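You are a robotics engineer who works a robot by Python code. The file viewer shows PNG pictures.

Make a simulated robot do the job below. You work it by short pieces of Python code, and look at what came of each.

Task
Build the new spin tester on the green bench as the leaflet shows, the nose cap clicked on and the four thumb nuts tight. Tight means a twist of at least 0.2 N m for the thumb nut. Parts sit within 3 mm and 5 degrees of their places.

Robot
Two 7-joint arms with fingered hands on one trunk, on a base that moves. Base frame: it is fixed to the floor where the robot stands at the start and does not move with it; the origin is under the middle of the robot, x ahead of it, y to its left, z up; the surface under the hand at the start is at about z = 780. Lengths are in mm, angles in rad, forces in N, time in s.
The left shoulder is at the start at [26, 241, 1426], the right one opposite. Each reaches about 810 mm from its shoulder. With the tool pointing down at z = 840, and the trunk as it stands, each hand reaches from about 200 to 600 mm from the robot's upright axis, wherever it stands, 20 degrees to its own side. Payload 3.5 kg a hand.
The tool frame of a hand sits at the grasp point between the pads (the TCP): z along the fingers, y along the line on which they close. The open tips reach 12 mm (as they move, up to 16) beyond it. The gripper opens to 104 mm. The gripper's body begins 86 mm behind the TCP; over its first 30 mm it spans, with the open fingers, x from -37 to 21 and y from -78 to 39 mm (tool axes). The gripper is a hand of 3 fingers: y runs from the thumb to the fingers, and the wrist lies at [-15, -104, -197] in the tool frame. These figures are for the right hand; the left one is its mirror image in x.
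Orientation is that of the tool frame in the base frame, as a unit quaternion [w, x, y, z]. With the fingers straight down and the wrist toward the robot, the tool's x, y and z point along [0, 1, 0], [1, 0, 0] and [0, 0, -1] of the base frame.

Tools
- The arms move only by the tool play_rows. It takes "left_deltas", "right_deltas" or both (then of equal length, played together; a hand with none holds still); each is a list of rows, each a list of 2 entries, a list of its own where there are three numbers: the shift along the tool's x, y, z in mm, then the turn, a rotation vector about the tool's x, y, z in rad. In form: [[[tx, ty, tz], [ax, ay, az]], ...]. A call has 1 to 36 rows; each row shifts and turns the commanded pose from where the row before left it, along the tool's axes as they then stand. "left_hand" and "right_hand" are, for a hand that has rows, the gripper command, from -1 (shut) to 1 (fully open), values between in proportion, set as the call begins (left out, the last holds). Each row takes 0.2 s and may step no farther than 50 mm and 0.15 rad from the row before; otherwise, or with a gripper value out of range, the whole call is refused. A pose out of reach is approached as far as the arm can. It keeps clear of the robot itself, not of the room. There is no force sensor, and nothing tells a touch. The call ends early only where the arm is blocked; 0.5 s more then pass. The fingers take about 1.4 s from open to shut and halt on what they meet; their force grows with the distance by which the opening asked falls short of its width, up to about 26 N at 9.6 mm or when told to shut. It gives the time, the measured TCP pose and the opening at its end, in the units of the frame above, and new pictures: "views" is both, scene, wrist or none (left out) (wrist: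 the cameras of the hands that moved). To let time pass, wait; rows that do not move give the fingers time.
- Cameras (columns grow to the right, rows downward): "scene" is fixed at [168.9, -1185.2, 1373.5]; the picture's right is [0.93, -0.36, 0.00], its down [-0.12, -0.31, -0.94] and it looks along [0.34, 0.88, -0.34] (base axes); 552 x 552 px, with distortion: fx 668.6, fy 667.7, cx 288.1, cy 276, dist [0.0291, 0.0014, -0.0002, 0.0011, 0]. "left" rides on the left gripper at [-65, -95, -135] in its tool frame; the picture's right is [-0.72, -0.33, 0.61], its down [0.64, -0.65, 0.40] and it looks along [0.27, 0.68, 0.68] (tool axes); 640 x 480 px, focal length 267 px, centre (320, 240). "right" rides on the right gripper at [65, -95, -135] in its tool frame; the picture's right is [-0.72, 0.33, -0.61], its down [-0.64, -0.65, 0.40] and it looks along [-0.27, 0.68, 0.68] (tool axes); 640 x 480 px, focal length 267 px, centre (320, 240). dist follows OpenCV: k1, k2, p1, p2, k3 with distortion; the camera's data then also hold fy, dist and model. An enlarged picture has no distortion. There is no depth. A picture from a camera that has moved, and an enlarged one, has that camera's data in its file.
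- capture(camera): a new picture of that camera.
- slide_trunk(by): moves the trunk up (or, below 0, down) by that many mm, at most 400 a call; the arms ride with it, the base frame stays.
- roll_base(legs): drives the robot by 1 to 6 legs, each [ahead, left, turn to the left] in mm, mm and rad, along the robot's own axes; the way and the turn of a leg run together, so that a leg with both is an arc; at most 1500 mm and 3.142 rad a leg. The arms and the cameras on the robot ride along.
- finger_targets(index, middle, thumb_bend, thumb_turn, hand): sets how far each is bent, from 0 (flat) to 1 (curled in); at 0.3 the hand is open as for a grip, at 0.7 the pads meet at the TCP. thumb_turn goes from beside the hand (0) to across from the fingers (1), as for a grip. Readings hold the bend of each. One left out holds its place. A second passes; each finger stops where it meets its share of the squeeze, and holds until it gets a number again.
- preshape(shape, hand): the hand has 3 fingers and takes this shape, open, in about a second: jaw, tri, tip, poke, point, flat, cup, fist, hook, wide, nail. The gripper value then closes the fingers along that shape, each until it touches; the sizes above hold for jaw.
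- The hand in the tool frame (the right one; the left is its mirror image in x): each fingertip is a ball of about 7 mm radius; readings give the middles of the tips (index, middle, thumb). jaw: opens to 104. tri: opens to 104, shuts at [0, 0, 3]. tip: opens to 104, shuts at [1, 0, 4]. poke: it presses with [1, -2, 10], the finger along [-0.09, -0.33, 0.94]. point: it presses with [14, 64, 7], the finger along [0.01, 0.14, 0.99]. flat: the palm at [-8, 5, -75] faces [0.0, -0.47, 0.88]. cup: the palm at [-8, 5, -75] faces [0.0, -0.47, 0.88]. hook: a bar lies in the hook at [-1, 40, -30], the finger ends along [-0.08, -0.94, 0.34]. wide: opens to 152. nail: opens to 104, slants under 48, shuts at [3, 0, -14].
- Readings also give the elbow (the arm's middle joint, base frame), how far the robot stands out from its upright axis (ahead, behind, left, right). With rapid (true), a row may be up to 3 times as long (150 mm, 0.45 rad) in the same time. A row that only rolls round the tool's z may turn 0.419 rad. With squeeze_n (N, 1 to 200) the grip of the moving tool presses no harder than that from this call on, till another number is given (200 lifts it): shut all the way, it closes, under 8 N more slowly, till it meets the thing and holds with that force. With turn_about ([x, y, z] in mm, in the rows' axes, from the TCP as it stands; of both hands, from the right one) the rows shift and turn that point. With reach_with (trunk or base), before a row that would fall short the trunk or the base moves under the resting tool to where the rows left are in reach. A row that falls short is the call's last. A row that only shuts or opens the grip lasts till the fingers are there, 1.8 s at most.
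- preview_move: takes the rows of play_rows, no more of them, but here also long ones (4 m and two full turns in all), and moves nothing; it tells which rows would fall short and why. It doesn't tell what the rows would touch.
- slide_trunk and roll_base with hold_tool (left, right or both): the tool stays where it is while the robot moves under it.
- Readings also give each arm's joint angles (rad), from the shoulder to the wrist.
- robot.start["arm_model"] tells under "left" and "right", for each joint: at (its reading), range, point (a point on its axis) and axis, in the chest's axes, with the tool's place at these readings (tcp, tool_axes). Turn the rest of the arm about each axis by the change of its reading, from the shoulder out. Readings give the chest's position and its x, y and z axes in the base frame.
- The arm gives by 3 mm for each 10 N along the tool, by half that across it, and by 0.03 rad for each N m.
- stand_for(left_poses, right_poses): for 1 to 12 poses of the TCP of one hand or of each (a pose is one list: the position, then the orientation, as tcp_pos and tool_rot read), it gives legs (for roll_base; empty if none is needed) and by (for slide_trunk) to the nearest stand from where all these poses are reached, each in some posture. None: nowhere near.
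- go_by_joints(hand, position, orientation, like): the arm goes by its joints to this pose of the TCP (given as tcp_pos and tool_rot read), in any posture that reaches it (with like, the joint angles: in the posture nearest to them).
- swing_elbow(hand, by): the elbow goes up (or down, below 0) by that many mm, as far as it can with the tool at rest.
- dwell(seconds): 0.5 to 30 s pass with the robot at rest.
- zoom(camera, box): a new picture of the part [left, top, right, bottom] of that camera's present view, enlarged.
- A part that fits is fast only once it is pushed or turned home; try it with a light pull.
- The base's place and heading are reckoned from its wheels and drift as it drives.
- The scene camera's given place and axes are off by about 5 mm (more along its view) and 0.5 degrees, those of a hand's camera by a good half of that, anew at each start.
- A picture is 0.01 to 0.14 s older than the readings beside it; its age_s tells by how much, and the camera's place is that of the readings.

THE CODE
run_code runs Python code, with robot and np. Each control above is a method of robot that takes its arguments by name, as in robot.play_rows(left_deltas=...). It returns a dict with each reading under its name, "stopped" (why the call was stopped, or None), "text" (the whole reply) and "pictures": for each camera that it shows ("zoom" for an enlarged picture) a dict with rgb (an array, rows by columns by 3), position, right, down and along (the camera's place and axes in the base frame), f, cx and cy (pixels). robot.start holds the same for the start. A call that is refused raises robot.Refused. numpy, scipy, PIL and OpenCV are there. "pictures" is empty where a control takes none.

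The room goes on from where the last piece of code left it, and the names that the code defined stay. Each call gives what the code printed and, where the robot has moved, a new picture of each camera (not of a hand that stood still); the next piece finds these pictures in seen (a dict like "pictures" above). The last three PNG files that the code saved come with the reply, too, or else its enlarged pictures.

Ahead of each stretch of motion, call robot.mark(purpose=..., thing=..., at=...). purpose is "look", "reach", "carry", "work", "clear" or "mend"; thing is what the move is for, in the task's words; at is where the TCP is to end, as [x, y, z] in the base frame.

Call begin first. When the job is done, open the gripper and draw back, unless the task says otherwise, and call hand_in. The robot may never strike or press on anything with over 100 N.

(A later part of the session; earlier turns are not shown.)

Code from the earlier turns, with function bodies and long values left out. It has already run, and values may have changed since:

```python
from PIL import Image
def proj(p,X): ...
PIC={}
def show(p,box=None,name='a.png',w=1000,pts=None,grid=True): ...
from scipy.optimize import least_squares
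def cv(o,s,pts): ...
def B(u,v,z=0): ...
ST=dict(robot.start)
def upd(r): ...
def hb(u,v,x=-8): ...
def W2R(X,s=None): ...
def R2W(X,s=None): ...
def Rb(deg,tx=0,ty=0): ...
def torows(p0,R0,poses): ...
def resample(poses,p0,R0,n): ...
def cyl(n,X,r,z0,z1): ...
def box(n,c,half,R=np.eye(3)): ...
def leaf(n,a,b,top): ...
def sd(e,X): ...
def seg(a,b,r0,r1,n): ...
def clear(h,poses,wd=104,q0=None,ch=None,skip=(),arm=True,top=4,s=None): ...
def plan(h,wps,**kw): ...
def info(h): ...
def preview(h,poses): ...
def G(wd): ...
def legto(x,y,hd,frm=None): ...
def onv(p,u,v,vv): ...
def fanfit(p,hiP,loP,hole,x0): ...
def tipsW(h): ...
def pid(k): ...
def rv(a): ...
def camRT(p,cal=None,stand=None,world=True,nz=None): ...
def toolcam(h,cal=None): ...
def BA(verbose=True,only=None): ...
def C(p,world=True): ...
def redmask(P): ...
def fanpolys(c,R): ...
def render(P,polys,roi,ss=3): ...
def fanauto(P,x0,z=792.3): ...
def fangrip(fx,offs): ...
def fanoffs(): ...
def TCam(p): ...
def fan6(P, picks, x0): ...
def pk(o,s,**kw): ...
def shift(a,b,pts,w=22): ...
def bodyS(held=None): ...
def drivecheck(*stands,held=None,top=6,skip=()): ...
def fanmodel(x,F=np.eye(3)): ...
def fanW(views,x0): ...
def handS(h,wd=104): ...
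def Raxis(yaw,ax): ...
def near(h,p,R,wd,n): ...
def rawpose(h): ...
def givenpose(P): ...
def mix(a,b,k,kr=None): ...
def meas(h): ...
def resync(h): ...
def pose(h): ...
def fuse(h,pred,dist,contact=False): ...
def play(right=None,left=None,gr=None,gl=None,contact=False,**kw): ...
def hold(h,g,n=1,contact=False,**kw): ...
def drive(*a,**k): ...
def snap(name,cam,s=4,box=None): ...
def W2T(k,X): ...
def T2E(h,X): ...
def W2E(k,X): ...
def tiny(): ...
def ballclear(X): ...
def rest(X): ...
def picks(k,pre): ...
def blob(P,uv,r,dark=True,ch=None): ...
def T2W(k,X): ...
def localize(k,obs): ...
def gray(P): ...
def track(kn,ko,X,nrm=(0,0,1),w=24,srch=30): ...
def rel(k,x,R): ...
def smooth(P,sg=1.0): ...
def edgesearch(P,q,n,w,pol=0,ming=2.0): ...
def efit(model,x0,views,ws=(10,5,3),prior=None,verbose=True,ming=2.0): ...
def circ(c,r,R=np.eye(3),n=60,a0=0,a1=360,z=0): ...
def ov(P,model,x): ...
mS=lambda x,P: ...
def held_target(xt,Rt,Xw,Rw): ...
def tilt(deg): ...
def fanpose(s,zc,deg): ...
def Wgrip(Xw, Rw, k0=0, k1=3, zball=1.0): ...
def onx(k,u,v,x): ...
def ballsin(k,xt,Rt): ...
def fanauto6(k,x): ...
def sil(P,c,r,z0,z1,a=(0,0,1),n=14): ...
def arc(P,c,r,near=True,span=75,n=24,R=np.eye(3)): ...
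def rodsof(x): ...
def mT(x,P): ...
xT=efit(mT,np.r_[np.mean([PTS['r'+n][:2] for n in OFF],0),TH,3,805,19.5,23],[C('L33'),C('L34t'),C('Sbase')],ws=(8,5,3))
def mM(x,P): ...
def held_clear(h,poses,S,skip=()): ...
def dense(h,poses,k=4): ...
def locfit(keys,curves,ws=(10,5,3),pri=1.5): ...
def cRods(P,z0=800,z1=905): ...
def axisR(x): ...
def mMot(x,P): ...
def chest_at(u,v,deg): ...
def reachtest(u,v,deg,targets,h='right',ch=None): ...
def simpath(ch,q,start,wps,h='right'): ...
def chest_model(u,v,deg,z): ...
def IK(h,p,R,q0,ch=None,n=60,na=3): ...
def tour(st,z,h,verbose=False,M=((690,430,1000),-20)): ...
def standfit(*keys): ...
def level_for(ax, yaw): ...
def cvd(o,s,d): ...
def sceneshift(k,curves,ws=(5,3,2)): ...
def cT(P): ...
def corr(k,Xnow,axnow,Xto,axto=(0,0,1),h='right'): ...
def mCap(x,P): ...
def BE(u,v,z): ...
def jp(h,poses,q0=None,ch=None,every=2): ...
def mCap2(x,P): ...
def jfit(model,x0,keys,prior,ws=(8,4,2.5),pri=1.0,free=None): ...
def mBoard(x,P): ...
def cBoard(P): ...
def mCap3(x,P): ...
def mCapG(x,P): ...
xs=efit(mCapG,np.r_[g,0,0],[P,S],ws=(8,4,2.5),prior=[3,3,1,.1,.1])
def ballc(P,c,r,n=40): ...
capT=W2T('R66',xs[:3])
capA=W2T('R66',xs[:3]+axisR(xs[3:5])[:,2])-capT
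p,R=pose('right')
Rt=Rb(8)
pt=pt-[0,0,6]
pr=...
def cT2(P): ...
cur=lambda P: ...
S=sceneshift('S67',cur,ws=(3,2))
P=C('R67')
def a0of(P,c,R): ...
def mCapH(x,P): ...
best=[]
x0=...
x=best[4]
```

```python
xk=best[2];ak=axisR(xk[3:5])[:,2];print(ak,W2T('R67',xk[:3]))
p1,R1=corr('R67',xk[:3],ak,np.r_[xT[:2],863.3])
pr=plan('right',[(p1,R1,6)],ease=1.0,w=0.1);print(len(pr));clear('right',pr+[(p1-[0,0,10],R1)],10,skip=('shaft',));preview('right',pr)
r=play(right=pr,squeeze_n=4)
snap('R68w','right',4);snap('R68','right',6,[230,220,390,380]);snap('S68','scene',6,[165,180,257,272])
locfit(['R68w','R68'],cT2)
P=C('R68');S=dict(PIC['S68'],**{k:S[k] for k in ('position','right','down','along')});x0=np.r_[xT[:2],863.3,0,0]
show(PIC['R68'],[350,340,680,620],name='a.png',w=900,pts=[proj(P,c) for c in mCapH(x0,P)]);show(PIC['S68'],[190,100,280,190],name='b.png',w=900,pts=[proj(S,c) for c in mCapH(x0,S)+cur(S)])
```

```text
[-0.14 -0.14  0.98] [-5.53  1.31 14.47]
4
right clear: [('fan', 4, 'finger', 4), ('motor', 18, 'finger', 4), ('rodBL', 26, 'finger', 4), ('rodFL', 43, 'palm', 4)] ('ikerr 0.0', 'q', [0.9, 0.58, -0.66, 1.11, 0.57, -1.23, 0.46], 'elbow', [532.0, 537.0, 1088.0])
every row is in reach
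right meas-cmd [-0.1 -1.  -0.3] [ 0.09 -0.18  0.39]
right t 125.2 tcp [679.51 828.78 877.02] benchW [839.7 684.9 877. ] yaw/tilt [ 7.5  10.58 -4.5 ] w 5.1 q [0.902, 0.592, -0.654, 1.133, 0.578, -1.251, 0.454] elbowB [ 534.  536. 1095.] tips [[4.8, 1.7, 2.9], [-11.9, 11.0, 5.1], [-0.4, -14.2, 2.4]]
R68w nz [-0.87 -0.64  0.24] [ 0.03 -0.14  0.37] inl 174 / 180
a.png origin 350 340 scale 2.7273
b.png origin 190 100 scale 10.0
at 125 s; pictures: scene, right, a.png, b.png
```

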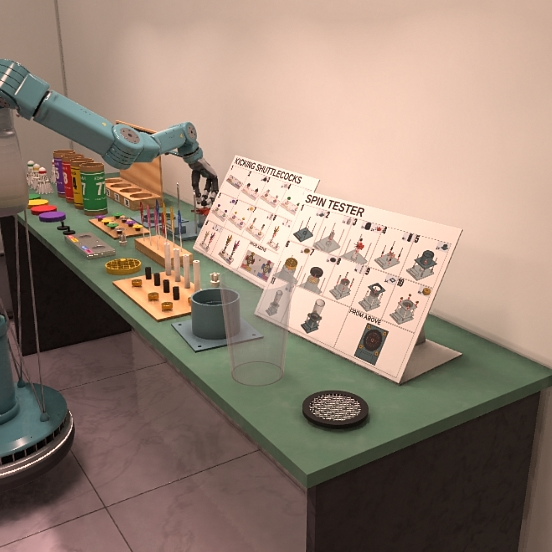

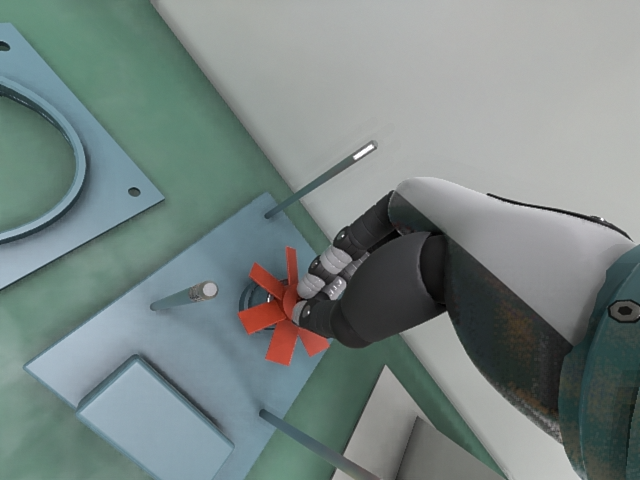

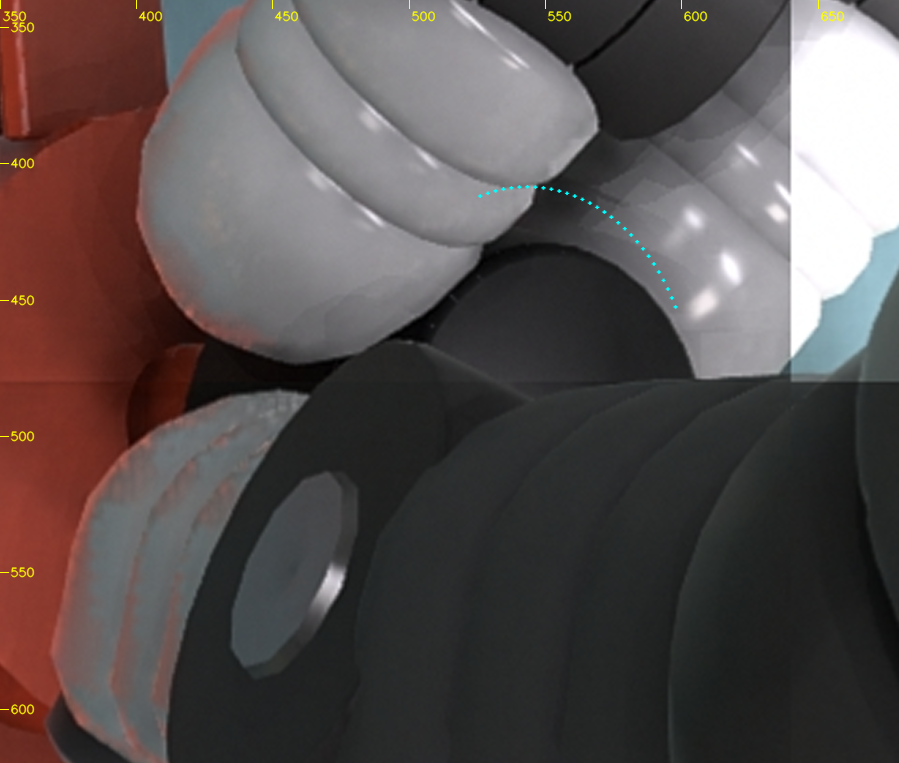

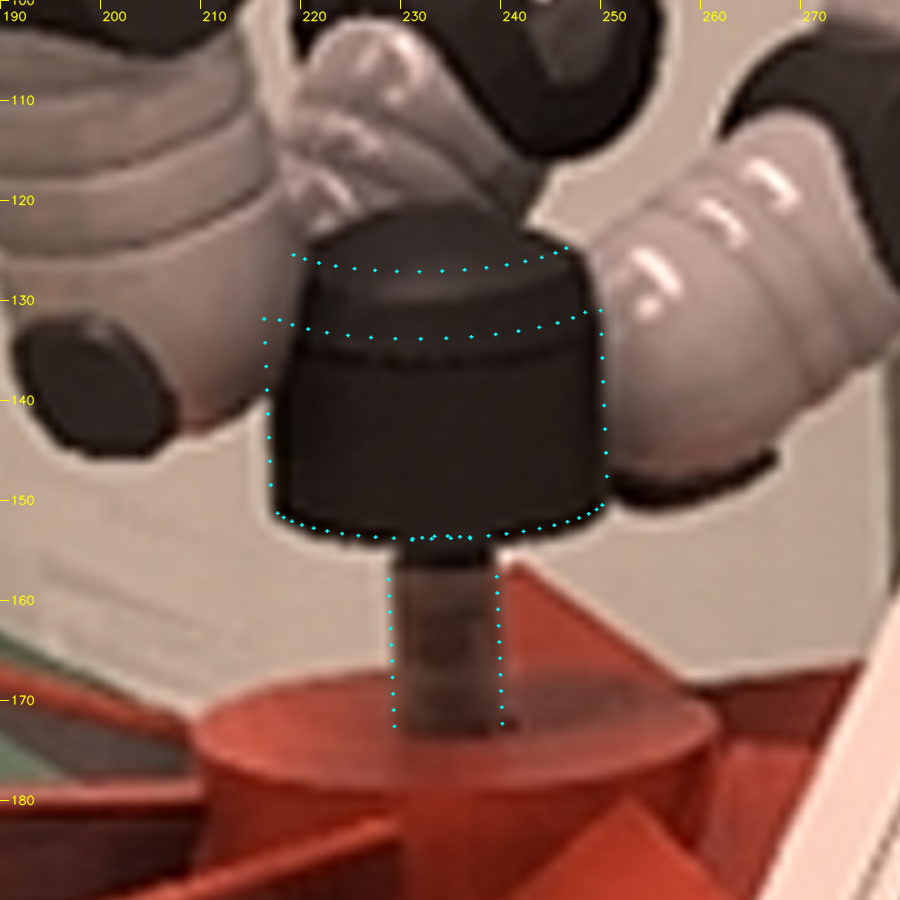

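```python
ptsW=cv((350,340),2.7273,[(425,335),(450,295),(490,260),(545,243),(600,258),(650,295),(680,340),(693,375)])
ptsB=cv((350,340),2.7273,[(200,348),(191,378),(186,408)])
def dcurve(P,c,pts):
    q=proj(P,c);return np.array([np.linalg.norm(q-p_,axis=1).min()*np.sign(np.linalg.norm(p_-q.mean(0))-np.linalg.norm(q[np.linalg.norm(q-p_,axis=1).argmin()]-q.mean(0))) for p_ in pts])
sb=cv((190,100),10.0,[(272,505),(300,532),(360,543),(420,546),(500,541),(570,527),(603,503)])
sm=cv((190,100),10.0,[(300,352),(360,362),(420,363),(500,358),(560,345)])
st=cv((190,100),10.0,[(320,285),(370,298),(430,301),(500,292),(560,276)])
def f(x):
    R=axisR(x[3:5]);c=x[:3];a=R[:,2];n=720
    return np.r_[dcurve(P,circ(c+a*14.2,7.9,R,n),ptsW[3:])/1.5,dcurve(P,circ(c+a*14.2,7.9,R,n),ptsW[:3])/5,dcurve(P,circ(c,8.85,R,n),ptsB)/2,dcurve(S,circ(c,8.85,R,n),sb)*2,dcurve(S,circ(c+a*10.8,8.85,R,n),sm)*2,dcurve(S,circ(c+a*14.2,7.9,R,n),st)*2]
s=least_squares(f,np.r_[xT[:2]+[0,-2],863,0.05,0],diff_step=1e-5,x_scale=[1,1,1,.1,.1]);x=s.x;print(x,x[:3]-np.r_[xT[:2],860.8],axisR(x[3:5])[:,2],s.fun.round(1))
R_=axisR(x[3:5]);cc=[circ(x[:3],8.85,R_),circ(x[:3]+R_[:,2]*10.8,8.85,R_),circ(x[:3]+R_[:,2]*14.2,7.9,R_)]
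show(PIC['R68'],[350,340,680,620],name='a.png',w=900,pts=[proj(P,c) for c in cc+[circ(np.r_[xT[:2],851],3.45),circ(np.r_[xT[:2],851],14)]]);show(PIC['S68'],[190,100,280,190],name='b.png',w=900,pts=[proj(S,c) for c in cc])
```

```text
[671.68 843.97 863.36   0.08  -0.02] [-0.34 -1.48  2.56] [-0.02 -0.08  1.  ] [ 1.8 -0.1 -0.6 -0.8 -1.   0.3  0.5  0.6 -1.1 -1.4 -1.7  0.  -0.9 -1.9 -2.2 -2.2 -1.4 -0.9  1.3  0.7  0.3  0.5  0.8  0.5  1.2  1.3  0.9  1.4]
a.png origin 350 340 scale 2.7273
b.png origin 190 100 scale 10.0
at 125 s; pictures: a.png, b.png
```

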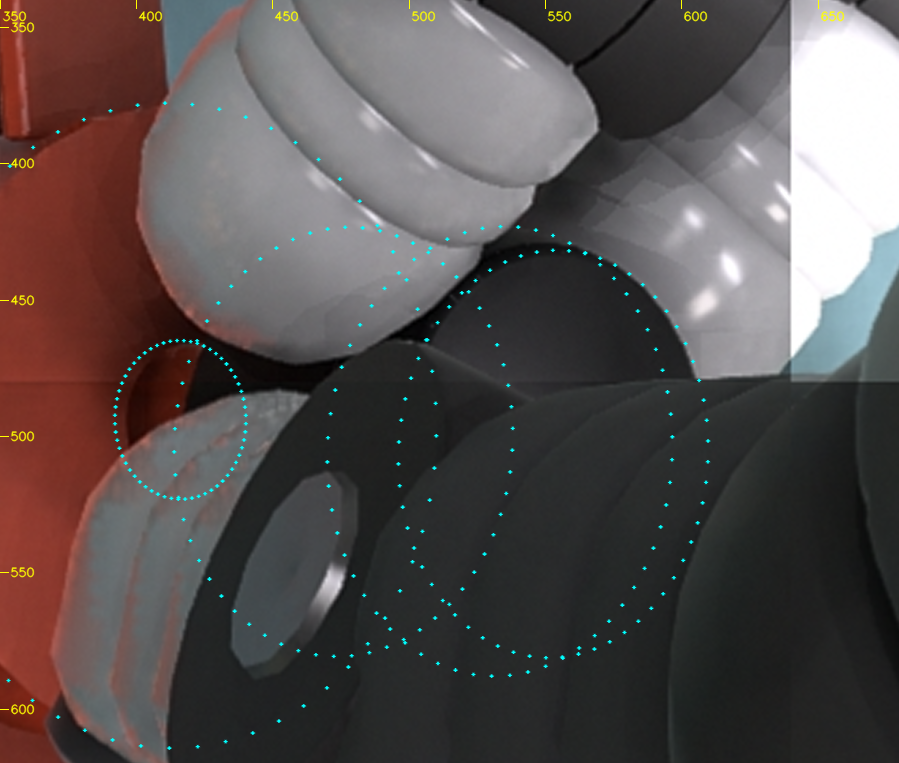

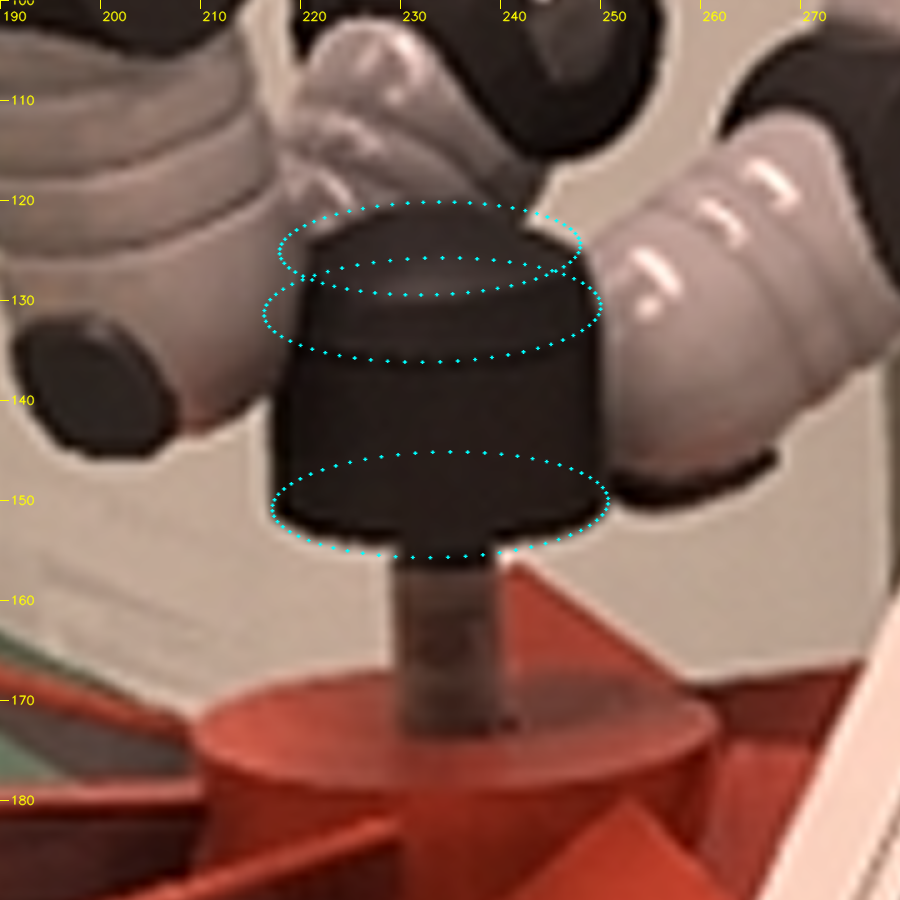

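```python
Xn=np.array([671.7,843.6,863.3]);an=np.array([-0.01,-0.055,1]);an/=np.linalg.norm(an)
p1,R1=corr('R68',Xn,an,np.r_[xT[:2],862.3])
pr=[(p1,R1),(p1-[0,0,2.5],R1),(p1-[0,0,5.5],R1),(p1-[0,0,8],R1)]
robot.mark(purpose='carry',thing='nose cap',at=[float(a) for a in pr[-1][0]])
r=play(right=pr,contact=True)
snap('R69','right',6,[230,220,390,380]);snap('S69','scene',6,[165,180,257,272])
show(PIC['R69'],[300,300,750,700],name='a.png',w=800);show(PIC['S69'],[180,100,290,210],name='b.png',w=900)
```

```text
right meas-cmd [-0.6 -0.8  0.3] [ 0.26 -0.03  0.27]
right t 126.3 tcp [680.02 831.39 867.58] benchW [840.8 687.4 867.6] yaw/tilt [ 6.95 12.25 -7.28] w 6.9 q [0.932, 0.55, -0.686, 1.059, 0.545, -1.26, 0.442] elbowB [ 537.  551. 1090.] tips [[4.5, 2.1, 2.4], [-11.9, 11.0, 5.1], [-0.4, -14.2, 2.4]]
a.png origin 300 300 scale 1.7778
b.png origin 180 100 scale 8.1818
at 126 s; pictures: scene, right, a.png, b.png
```

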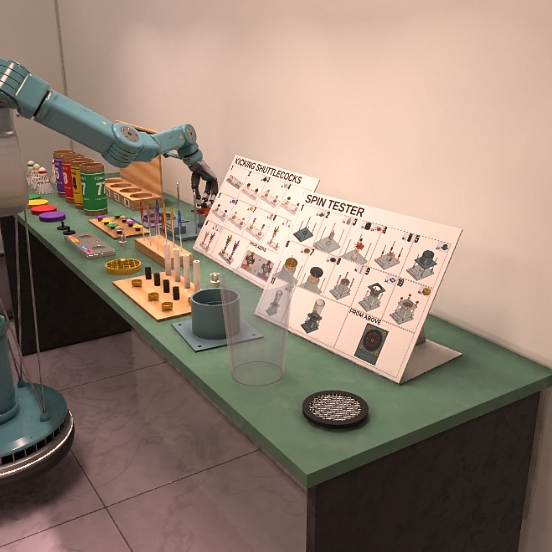

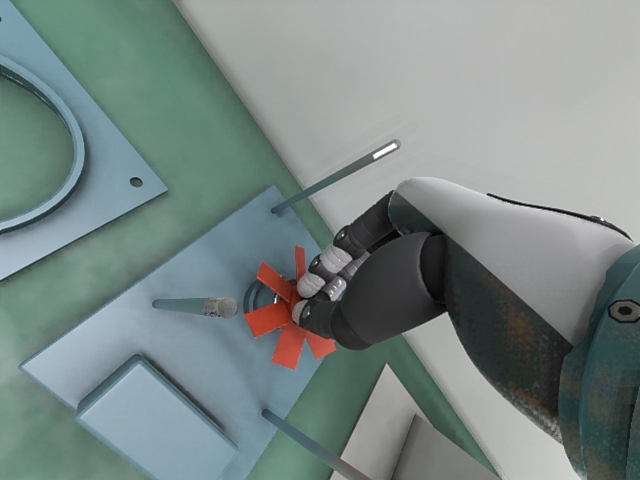

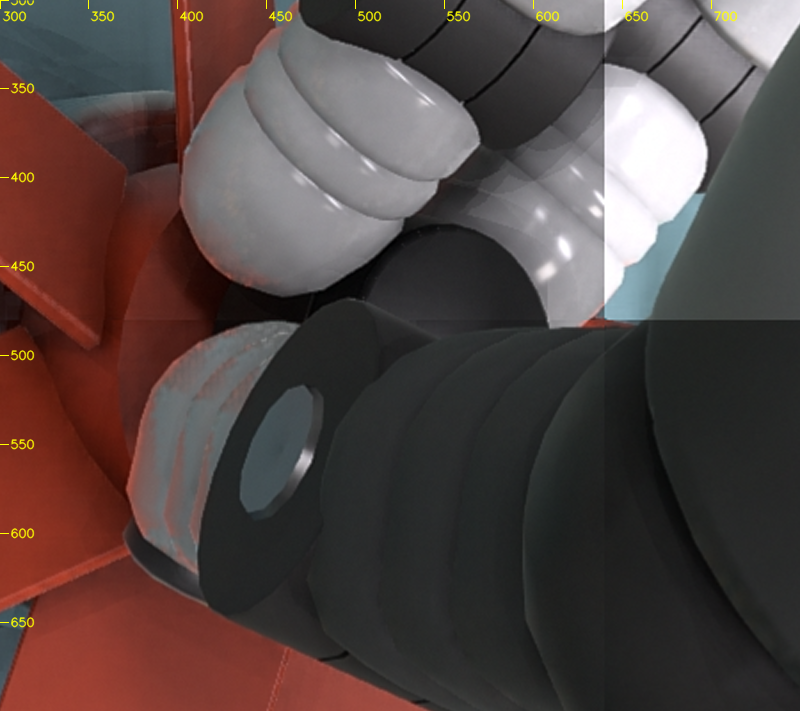

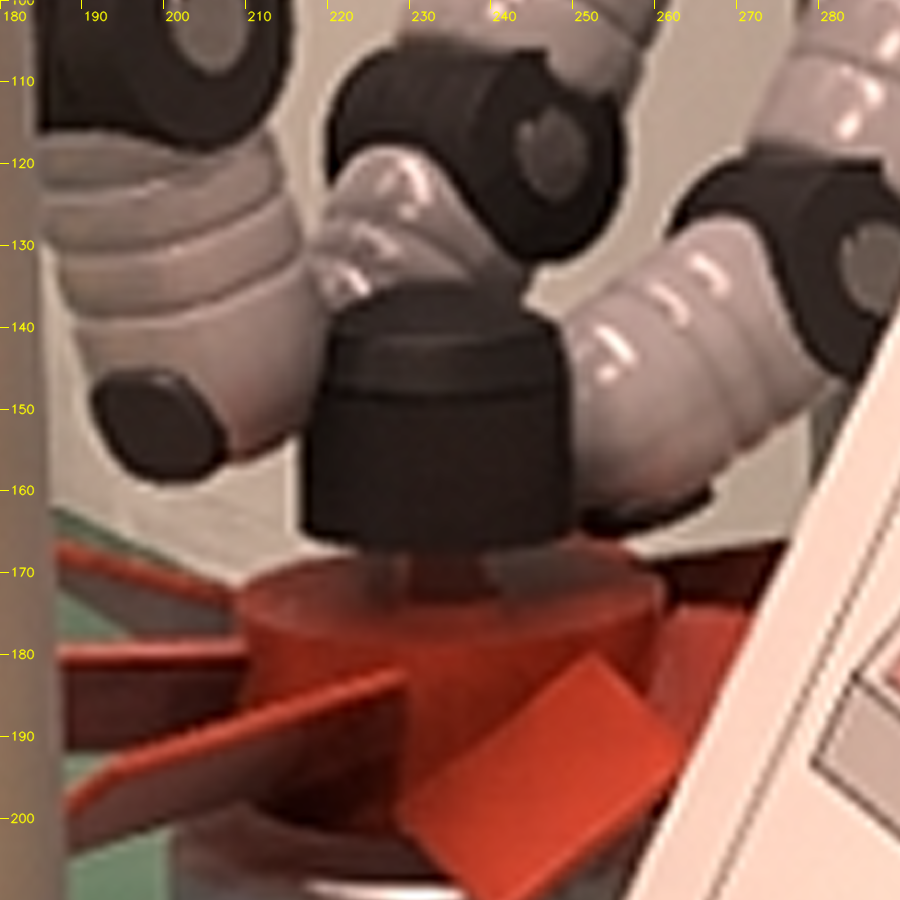

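```python
p,R=pose('right');Rp=Rb(8)
capTop=W2R(np.r_[xT[:2],855.8+16.7])+[0.6,0,0]
pp=capTop-Rp@[1,-2,10]+[0,0,16]
robot.mark(purpose='reach',thing='nose cap',at=[float(a) for a in pp])
pr=[(p,R)]*2+plan('right',[(p+[0,0,14],R,8),(pp,Rp,10)],rnd=4,ease=1.0)
clear('right',pr,30,skip=('shaft',))
r=play(right=pr,gr=G(32),squeeze_n=200)
r=upd(robot.preshape(shape='poke',hand='right'));print(ST['right_fingertips'])
snap('R70w','right',4);snap('S70','scene',6,[165,180,257,272])
locfit(['R70w'],cT2)
show(PIC['R70w'],[900,900,1600,1600],name='a.png',w=900);show(PIC['S70'],[160,30,320,210],name='b.png',w=900)
```

```text
right clear: [('fan', 1, 'finger', 0), ('motor', 16, 'finger', 0), ('rodBL', 19, 'finger', 0), ('rodFL', 41, 'palm', 0)] ('ikerr 0.0', 'q', [0.76, 0.71, -0.58, 1.38, 0.55, -1.13, 0.57], 'elbow', [510.0, 491.0, 1081.0])
right meas-cmd [0.  0.5 0.2] [ 0.07 -0.15 -0.07]
right t 129.5 tcp [683.69 822.96 898.61] benchW [842.7 678.4 898.6] yaw/tilt [ 7.96 -0.1   0.01] w 31.7 q [0.766, 0.719, -0.602, 1.379, 0.557, -1.121, 0.585] elbowB [ 510.  487. 1082.] tips [[5.2, 23.3, 3.7], [-10.4, 23.1, 4.1], [0.0, -24.1, 3.6]]
[[2.3, 2.8, 4.7], [-8.1, -2.8, -44.9], [11.3, 1.7, -37.9]]
R70w nz [-1.32  0.25  0.14] [ 0.   -0.14  0.06] inl 169 / 176
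a.png origin 900 900 scale 1.2857
b.png origin 160 30 scale 5.0
at 131 s; pictures: scene, right, a.png, b.png
```

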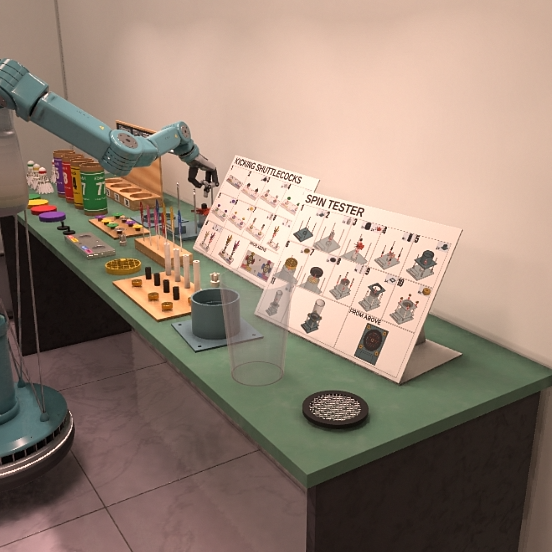

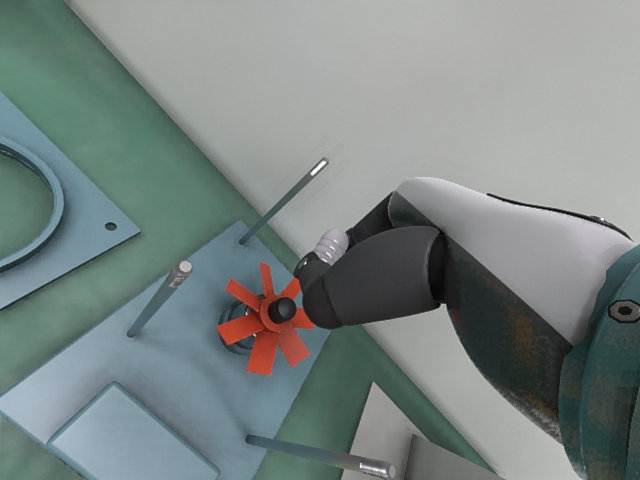

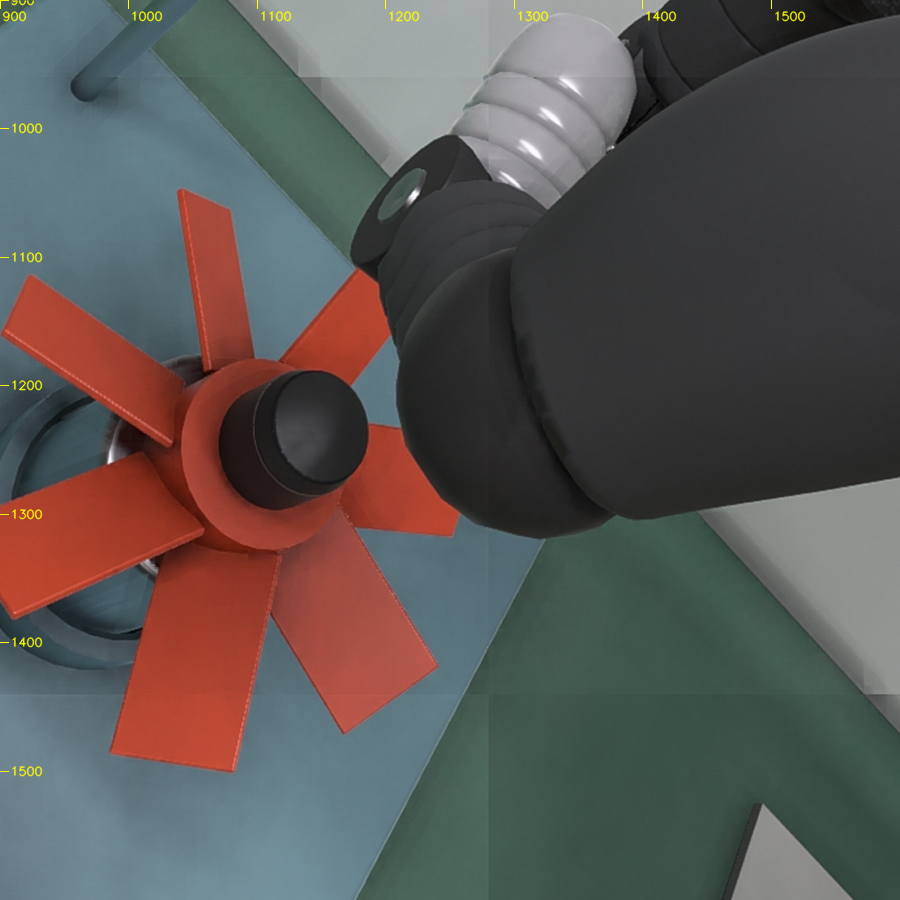

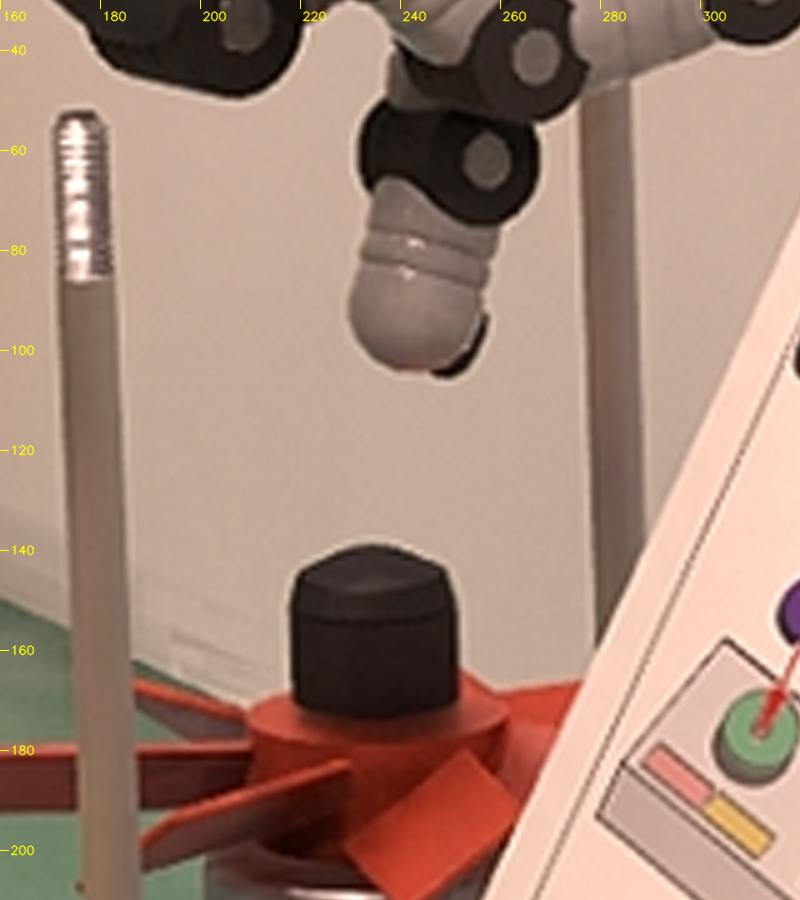

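```python
tip=np.array(ST['right_fingertips'][0]);tw=T2W('R70w',tip);print(tw-np.r_[xT[:2],0])
S=dict(PIC['S70'],**{k:S[k] for k in ('position','right','down','along')})
print(proj(S,tw),proj(S,np.r_[xT[:2],869.5]))
p,R=pose('right')
d=W2E('R70w',np.r_[xT[:2],869.5+7])-W2E('R70w',tw);print(d)
pc=p+d
robot.mark(purpose='work',thing='nose cap',at=[float(a) for a in pc-[0,0,9]])
pr=plan('right',[(pc+[0,0,4],R,7),(pc-[0,0,9],R,3)],rnd=2,ease=1.0)
r=play(right=pr,contact=True)
snap('S71','scene',6,[165,180,257,272]);show(PIC['S71'],[160,30,320,210],name='b.png',w=900)
```

```text
[  3.64   3.62 894.32]
[236.73  90.53] [233.52 138.47]
[ -3.74  -3.56 -17.81]
right meas-cmd [0.9 1.1 6.4] [ 0.52 -0.45  0.01]
right t 133.2 tcp [679.94 819.41 871.8 ] benchW [838.3 675.7 871.8] yaw/tilt [ 7.96 -0.1   0.01] w 0.0 q [0.731, 0.709, -0.604, 1.347, 0.538, -1.058, 0.588] elbowB [ 507.  492. 1078.] tips [[2.6, -1.9, 1.6], [-9.2, -3.2, -46.9], [5.5, -3.7, -40.7]]
b.png origin 160 30 scale 5.0
at 133 s; pictures: scene, right, b.png
```

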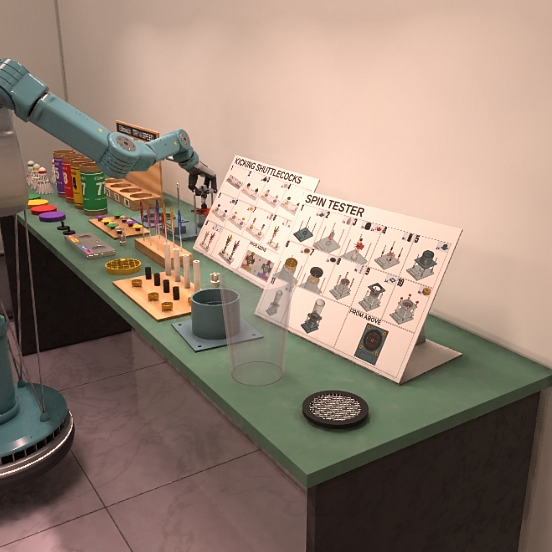

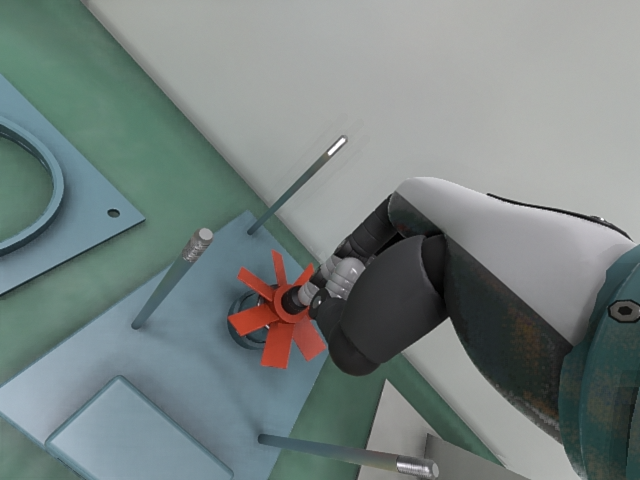

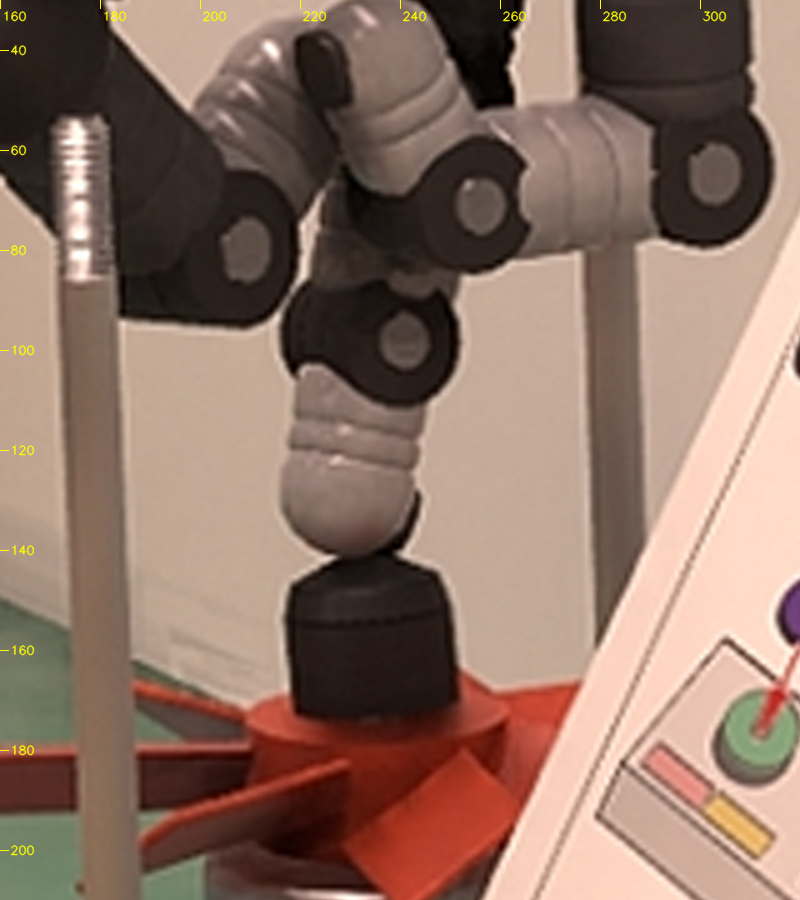

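```python
snap('R71','right',6,[250,260,357,340]);snap('R71w','right',4)
snap('S71z','scene',6,[195,196,215,216]) if False else None
a=show(PIC['S70'],[200,130,270,200],None,600);b=show(PIC['S71'],[200,130,270,200],None,600);c=show(PIC['S67'],[200,130,270,200],None,600)
Image.fromarray(np.hstack([c,a,b])).save('a.png')
show(PIC['R71'],name='b.png',w=1000)
# best leaflet pictures
lp=B(700,-200,930)
L=[]
for k,P_ in PIC.items():
    try:
        c=C(k);q=proj(c,lp);d=(lp-c['position'])@c['along']
        if d>0 and 0<q[0]<P_['rgb'].shape[1] and 0<q[1]<P_['rgb'].shape[0]: L.append((round(c['f']/d,1),k))
    except Exception as e: pass
print(sorted(L)[::-1])
```

```text
b.png origin 0 0 scale 0.7812
[(np.float64(3.0), 'Sl3'), (np.float64(3.0), 'S19b'), (np.float64(3.0), 'S0'), (np.float64(2.5), 'R66w'), (np.float64(2.4), 'R65'), (np.float64(2.2), 'R64'), (np.float64(2.2), 'L1'), (np.float64(2.0), 'R1'), (np.float64(2.0), 'R0')]
at 133 s; pictures: a.png, b.png
```

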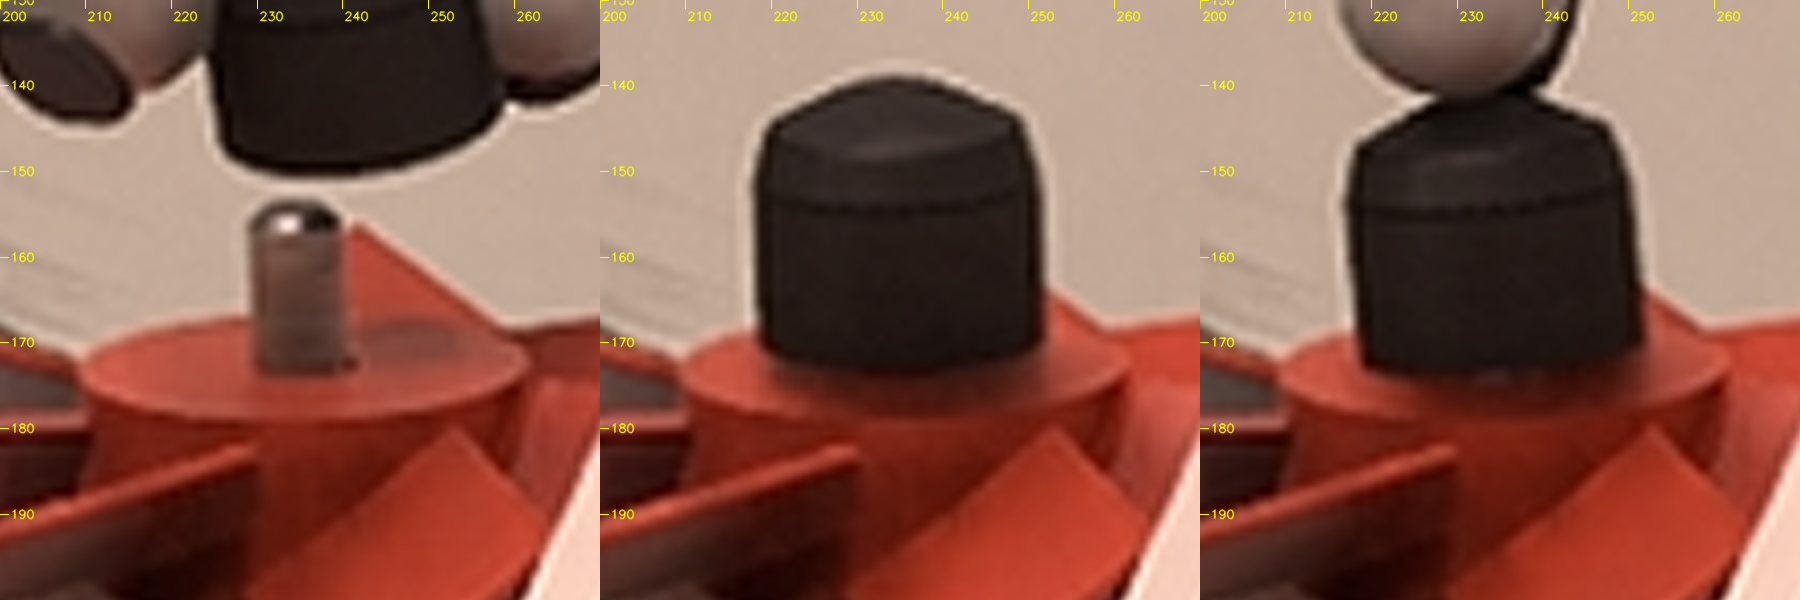

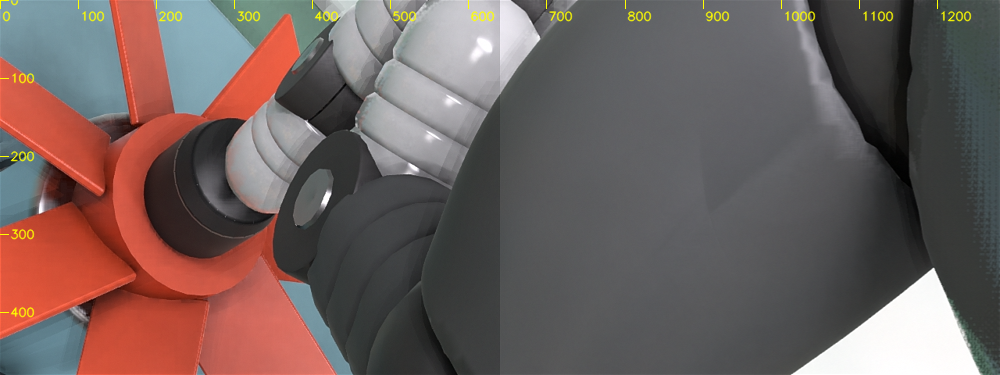

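```python
p,R=pose('right')
p2=p+R@[0,4.5,0]
pr=[(p+R@[0,2.5,0],R),(p2,R),(p2+R@[0,.5,2],R),(p2+R@[0,1,4],R)]
robot.mark(purpose='work',thing='nose cap',at=[float(a) for a in pr[-1][0]])
r=play(right=pr,contact=True)
snap('S72','scene',6,[165,180,257,272]);snap('R72','right',6,[250,260,357,340])
a=show(PIC['S71'],[190,100,280,200],None,700);b=show(PIC['S72'],[190,100,280,200],None,700)
Image.fromarray(np.hstack([a,b])).save('a.png');show(PIC['R72'],[0,0,640,480],name='b.png',w=900)
```

```text
right meas-cmd [1.5 1.  9.5] [ 0.5  -0.41 -0.  ]
right t 134.6 tcp [685.1  821.34 867.81] benchW [843.7 676.5 867.8] yaw/tilt [ 7.96 -0.1   0.01] w 0.0 q [0.745, 0.695, -0.606, 1.312, 0.539, -1.047, 0.572] elbowB [ 506.  495. 1075.] tips [[3.5, -4.7, 1.3], [-9.2, -3.2, -46.9], [5.5, -3.7, -40.7]]
b.png origin 0 0 scale 1.4062
at 135 s; pictures: scene, right, a.png, b.png
```

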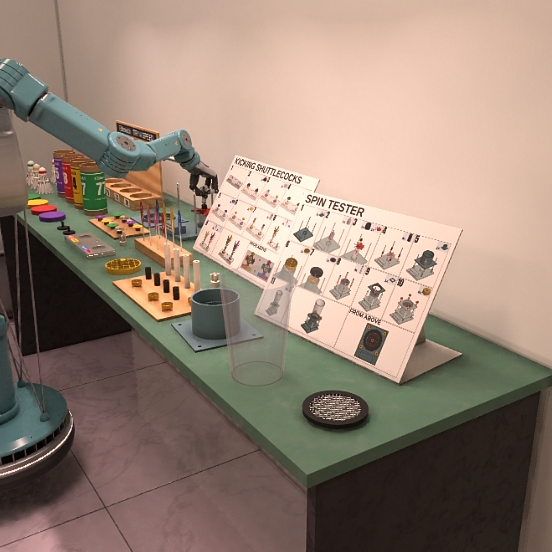

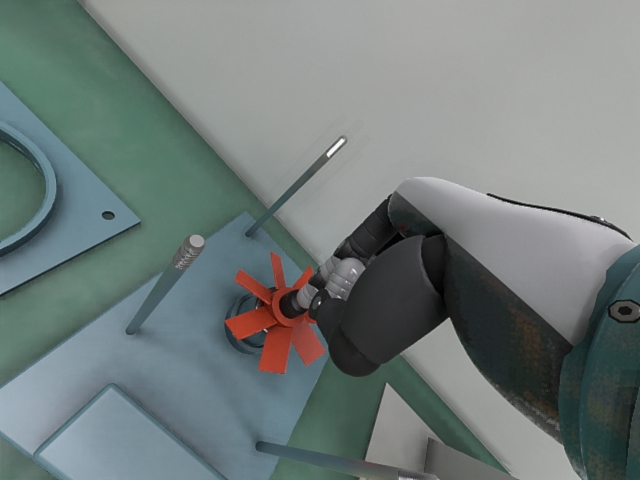

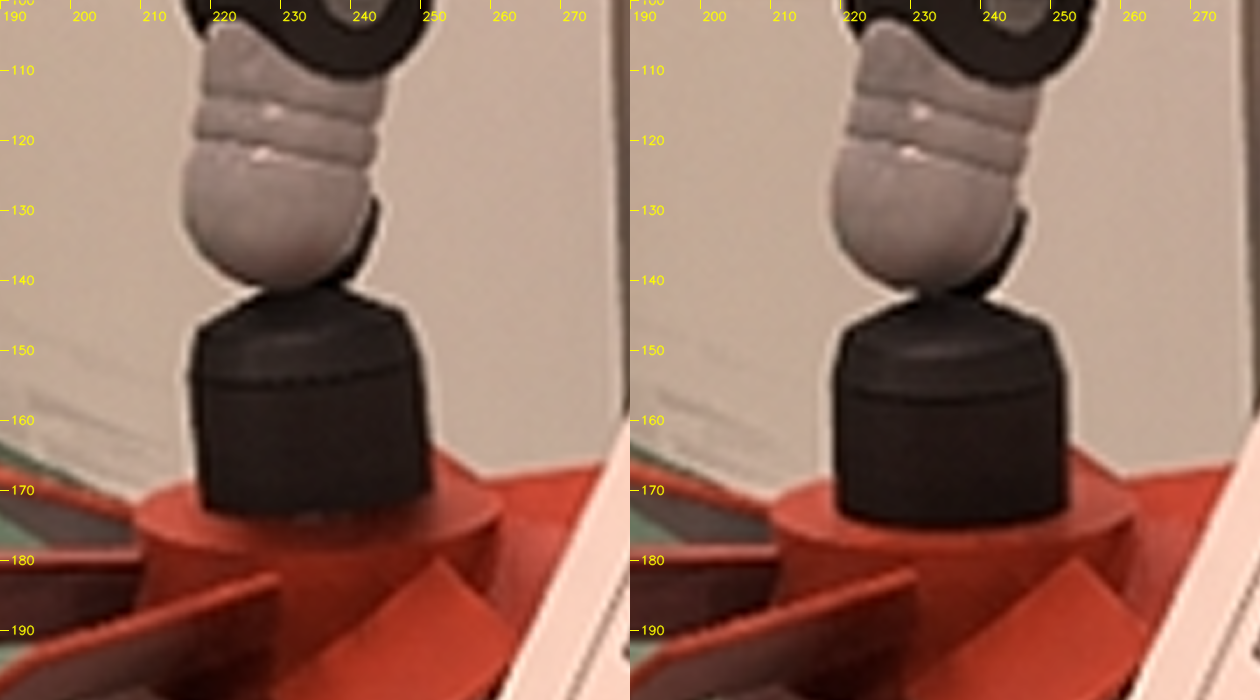

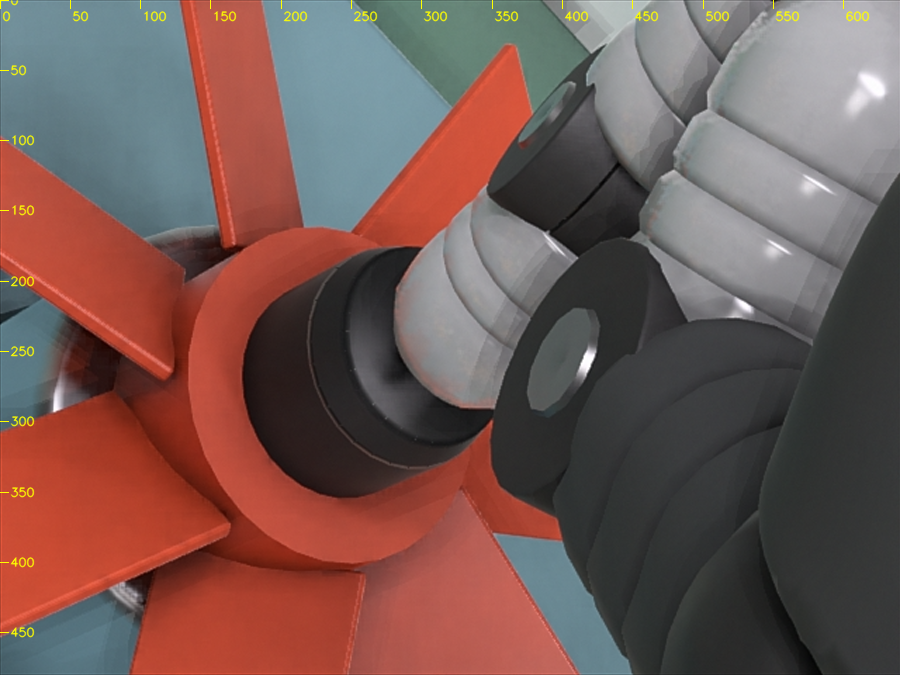

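```python
p,R=pose('right');Rp=Rb(8)
pgc=W2E('R70w',np.r_[xT[:2],851.3]) if False else None
ph=np.r_[W2R(np.r_[xT[:2],0])[:2],0]+[1.0,0,893]-Rp@[-2.4,0,0]
robot.mark(purpose='clear',thing='nose cap',at=[float(a) for a in ph])
pr=plan('right',[(p+[0,0,14],R,7),(ph,Rp,10)],rnd=3,ease=1.0)
r=play(right=pr)
r=upd(robot.preshape(shape='jaw',hand='right'))
snap('S73','scene',6,[165,180,257,272]);snap('R73w','right',4);locfit(['R73w'],cT2)
a=show(PIC['S72'],[190,100,280,200],None,700);b=show(PIC['S73'],[190,100,280,200],None,700)
Image.fromarray(np.hstack([a,b])).save('a.png');print(W2T('R73w',np.r_[xT[:2],851.3]))
```

```text
right meas-cmd [ 0.5 -0.6  0.2] [ 0.01 -0.18 -0.07]
right t 136.2 tcp [681.2  824.94 893.1 ] benchW [840.6 680.8 893.1] yaw/tilt [ 7.97 -0.08 -0.02] w 0.0 q [0.756, 0.71, -0.599, 1.375, 0.545, -1.114, 0.586] elbowB [ 508.  491. 1082.] tips [[2.1, 1.0, 2.5], [-9.2, -3.2, -46.9], [5.5, -3.7, -40.7]]
R73w nz [-0.93 -0.33 -0.2 ] [ 0.04 -0.11  0.05] inl 162 / 168
[-1.82 -0.49 41.78]
at 137 s; pictures: scene, right, a.png
```

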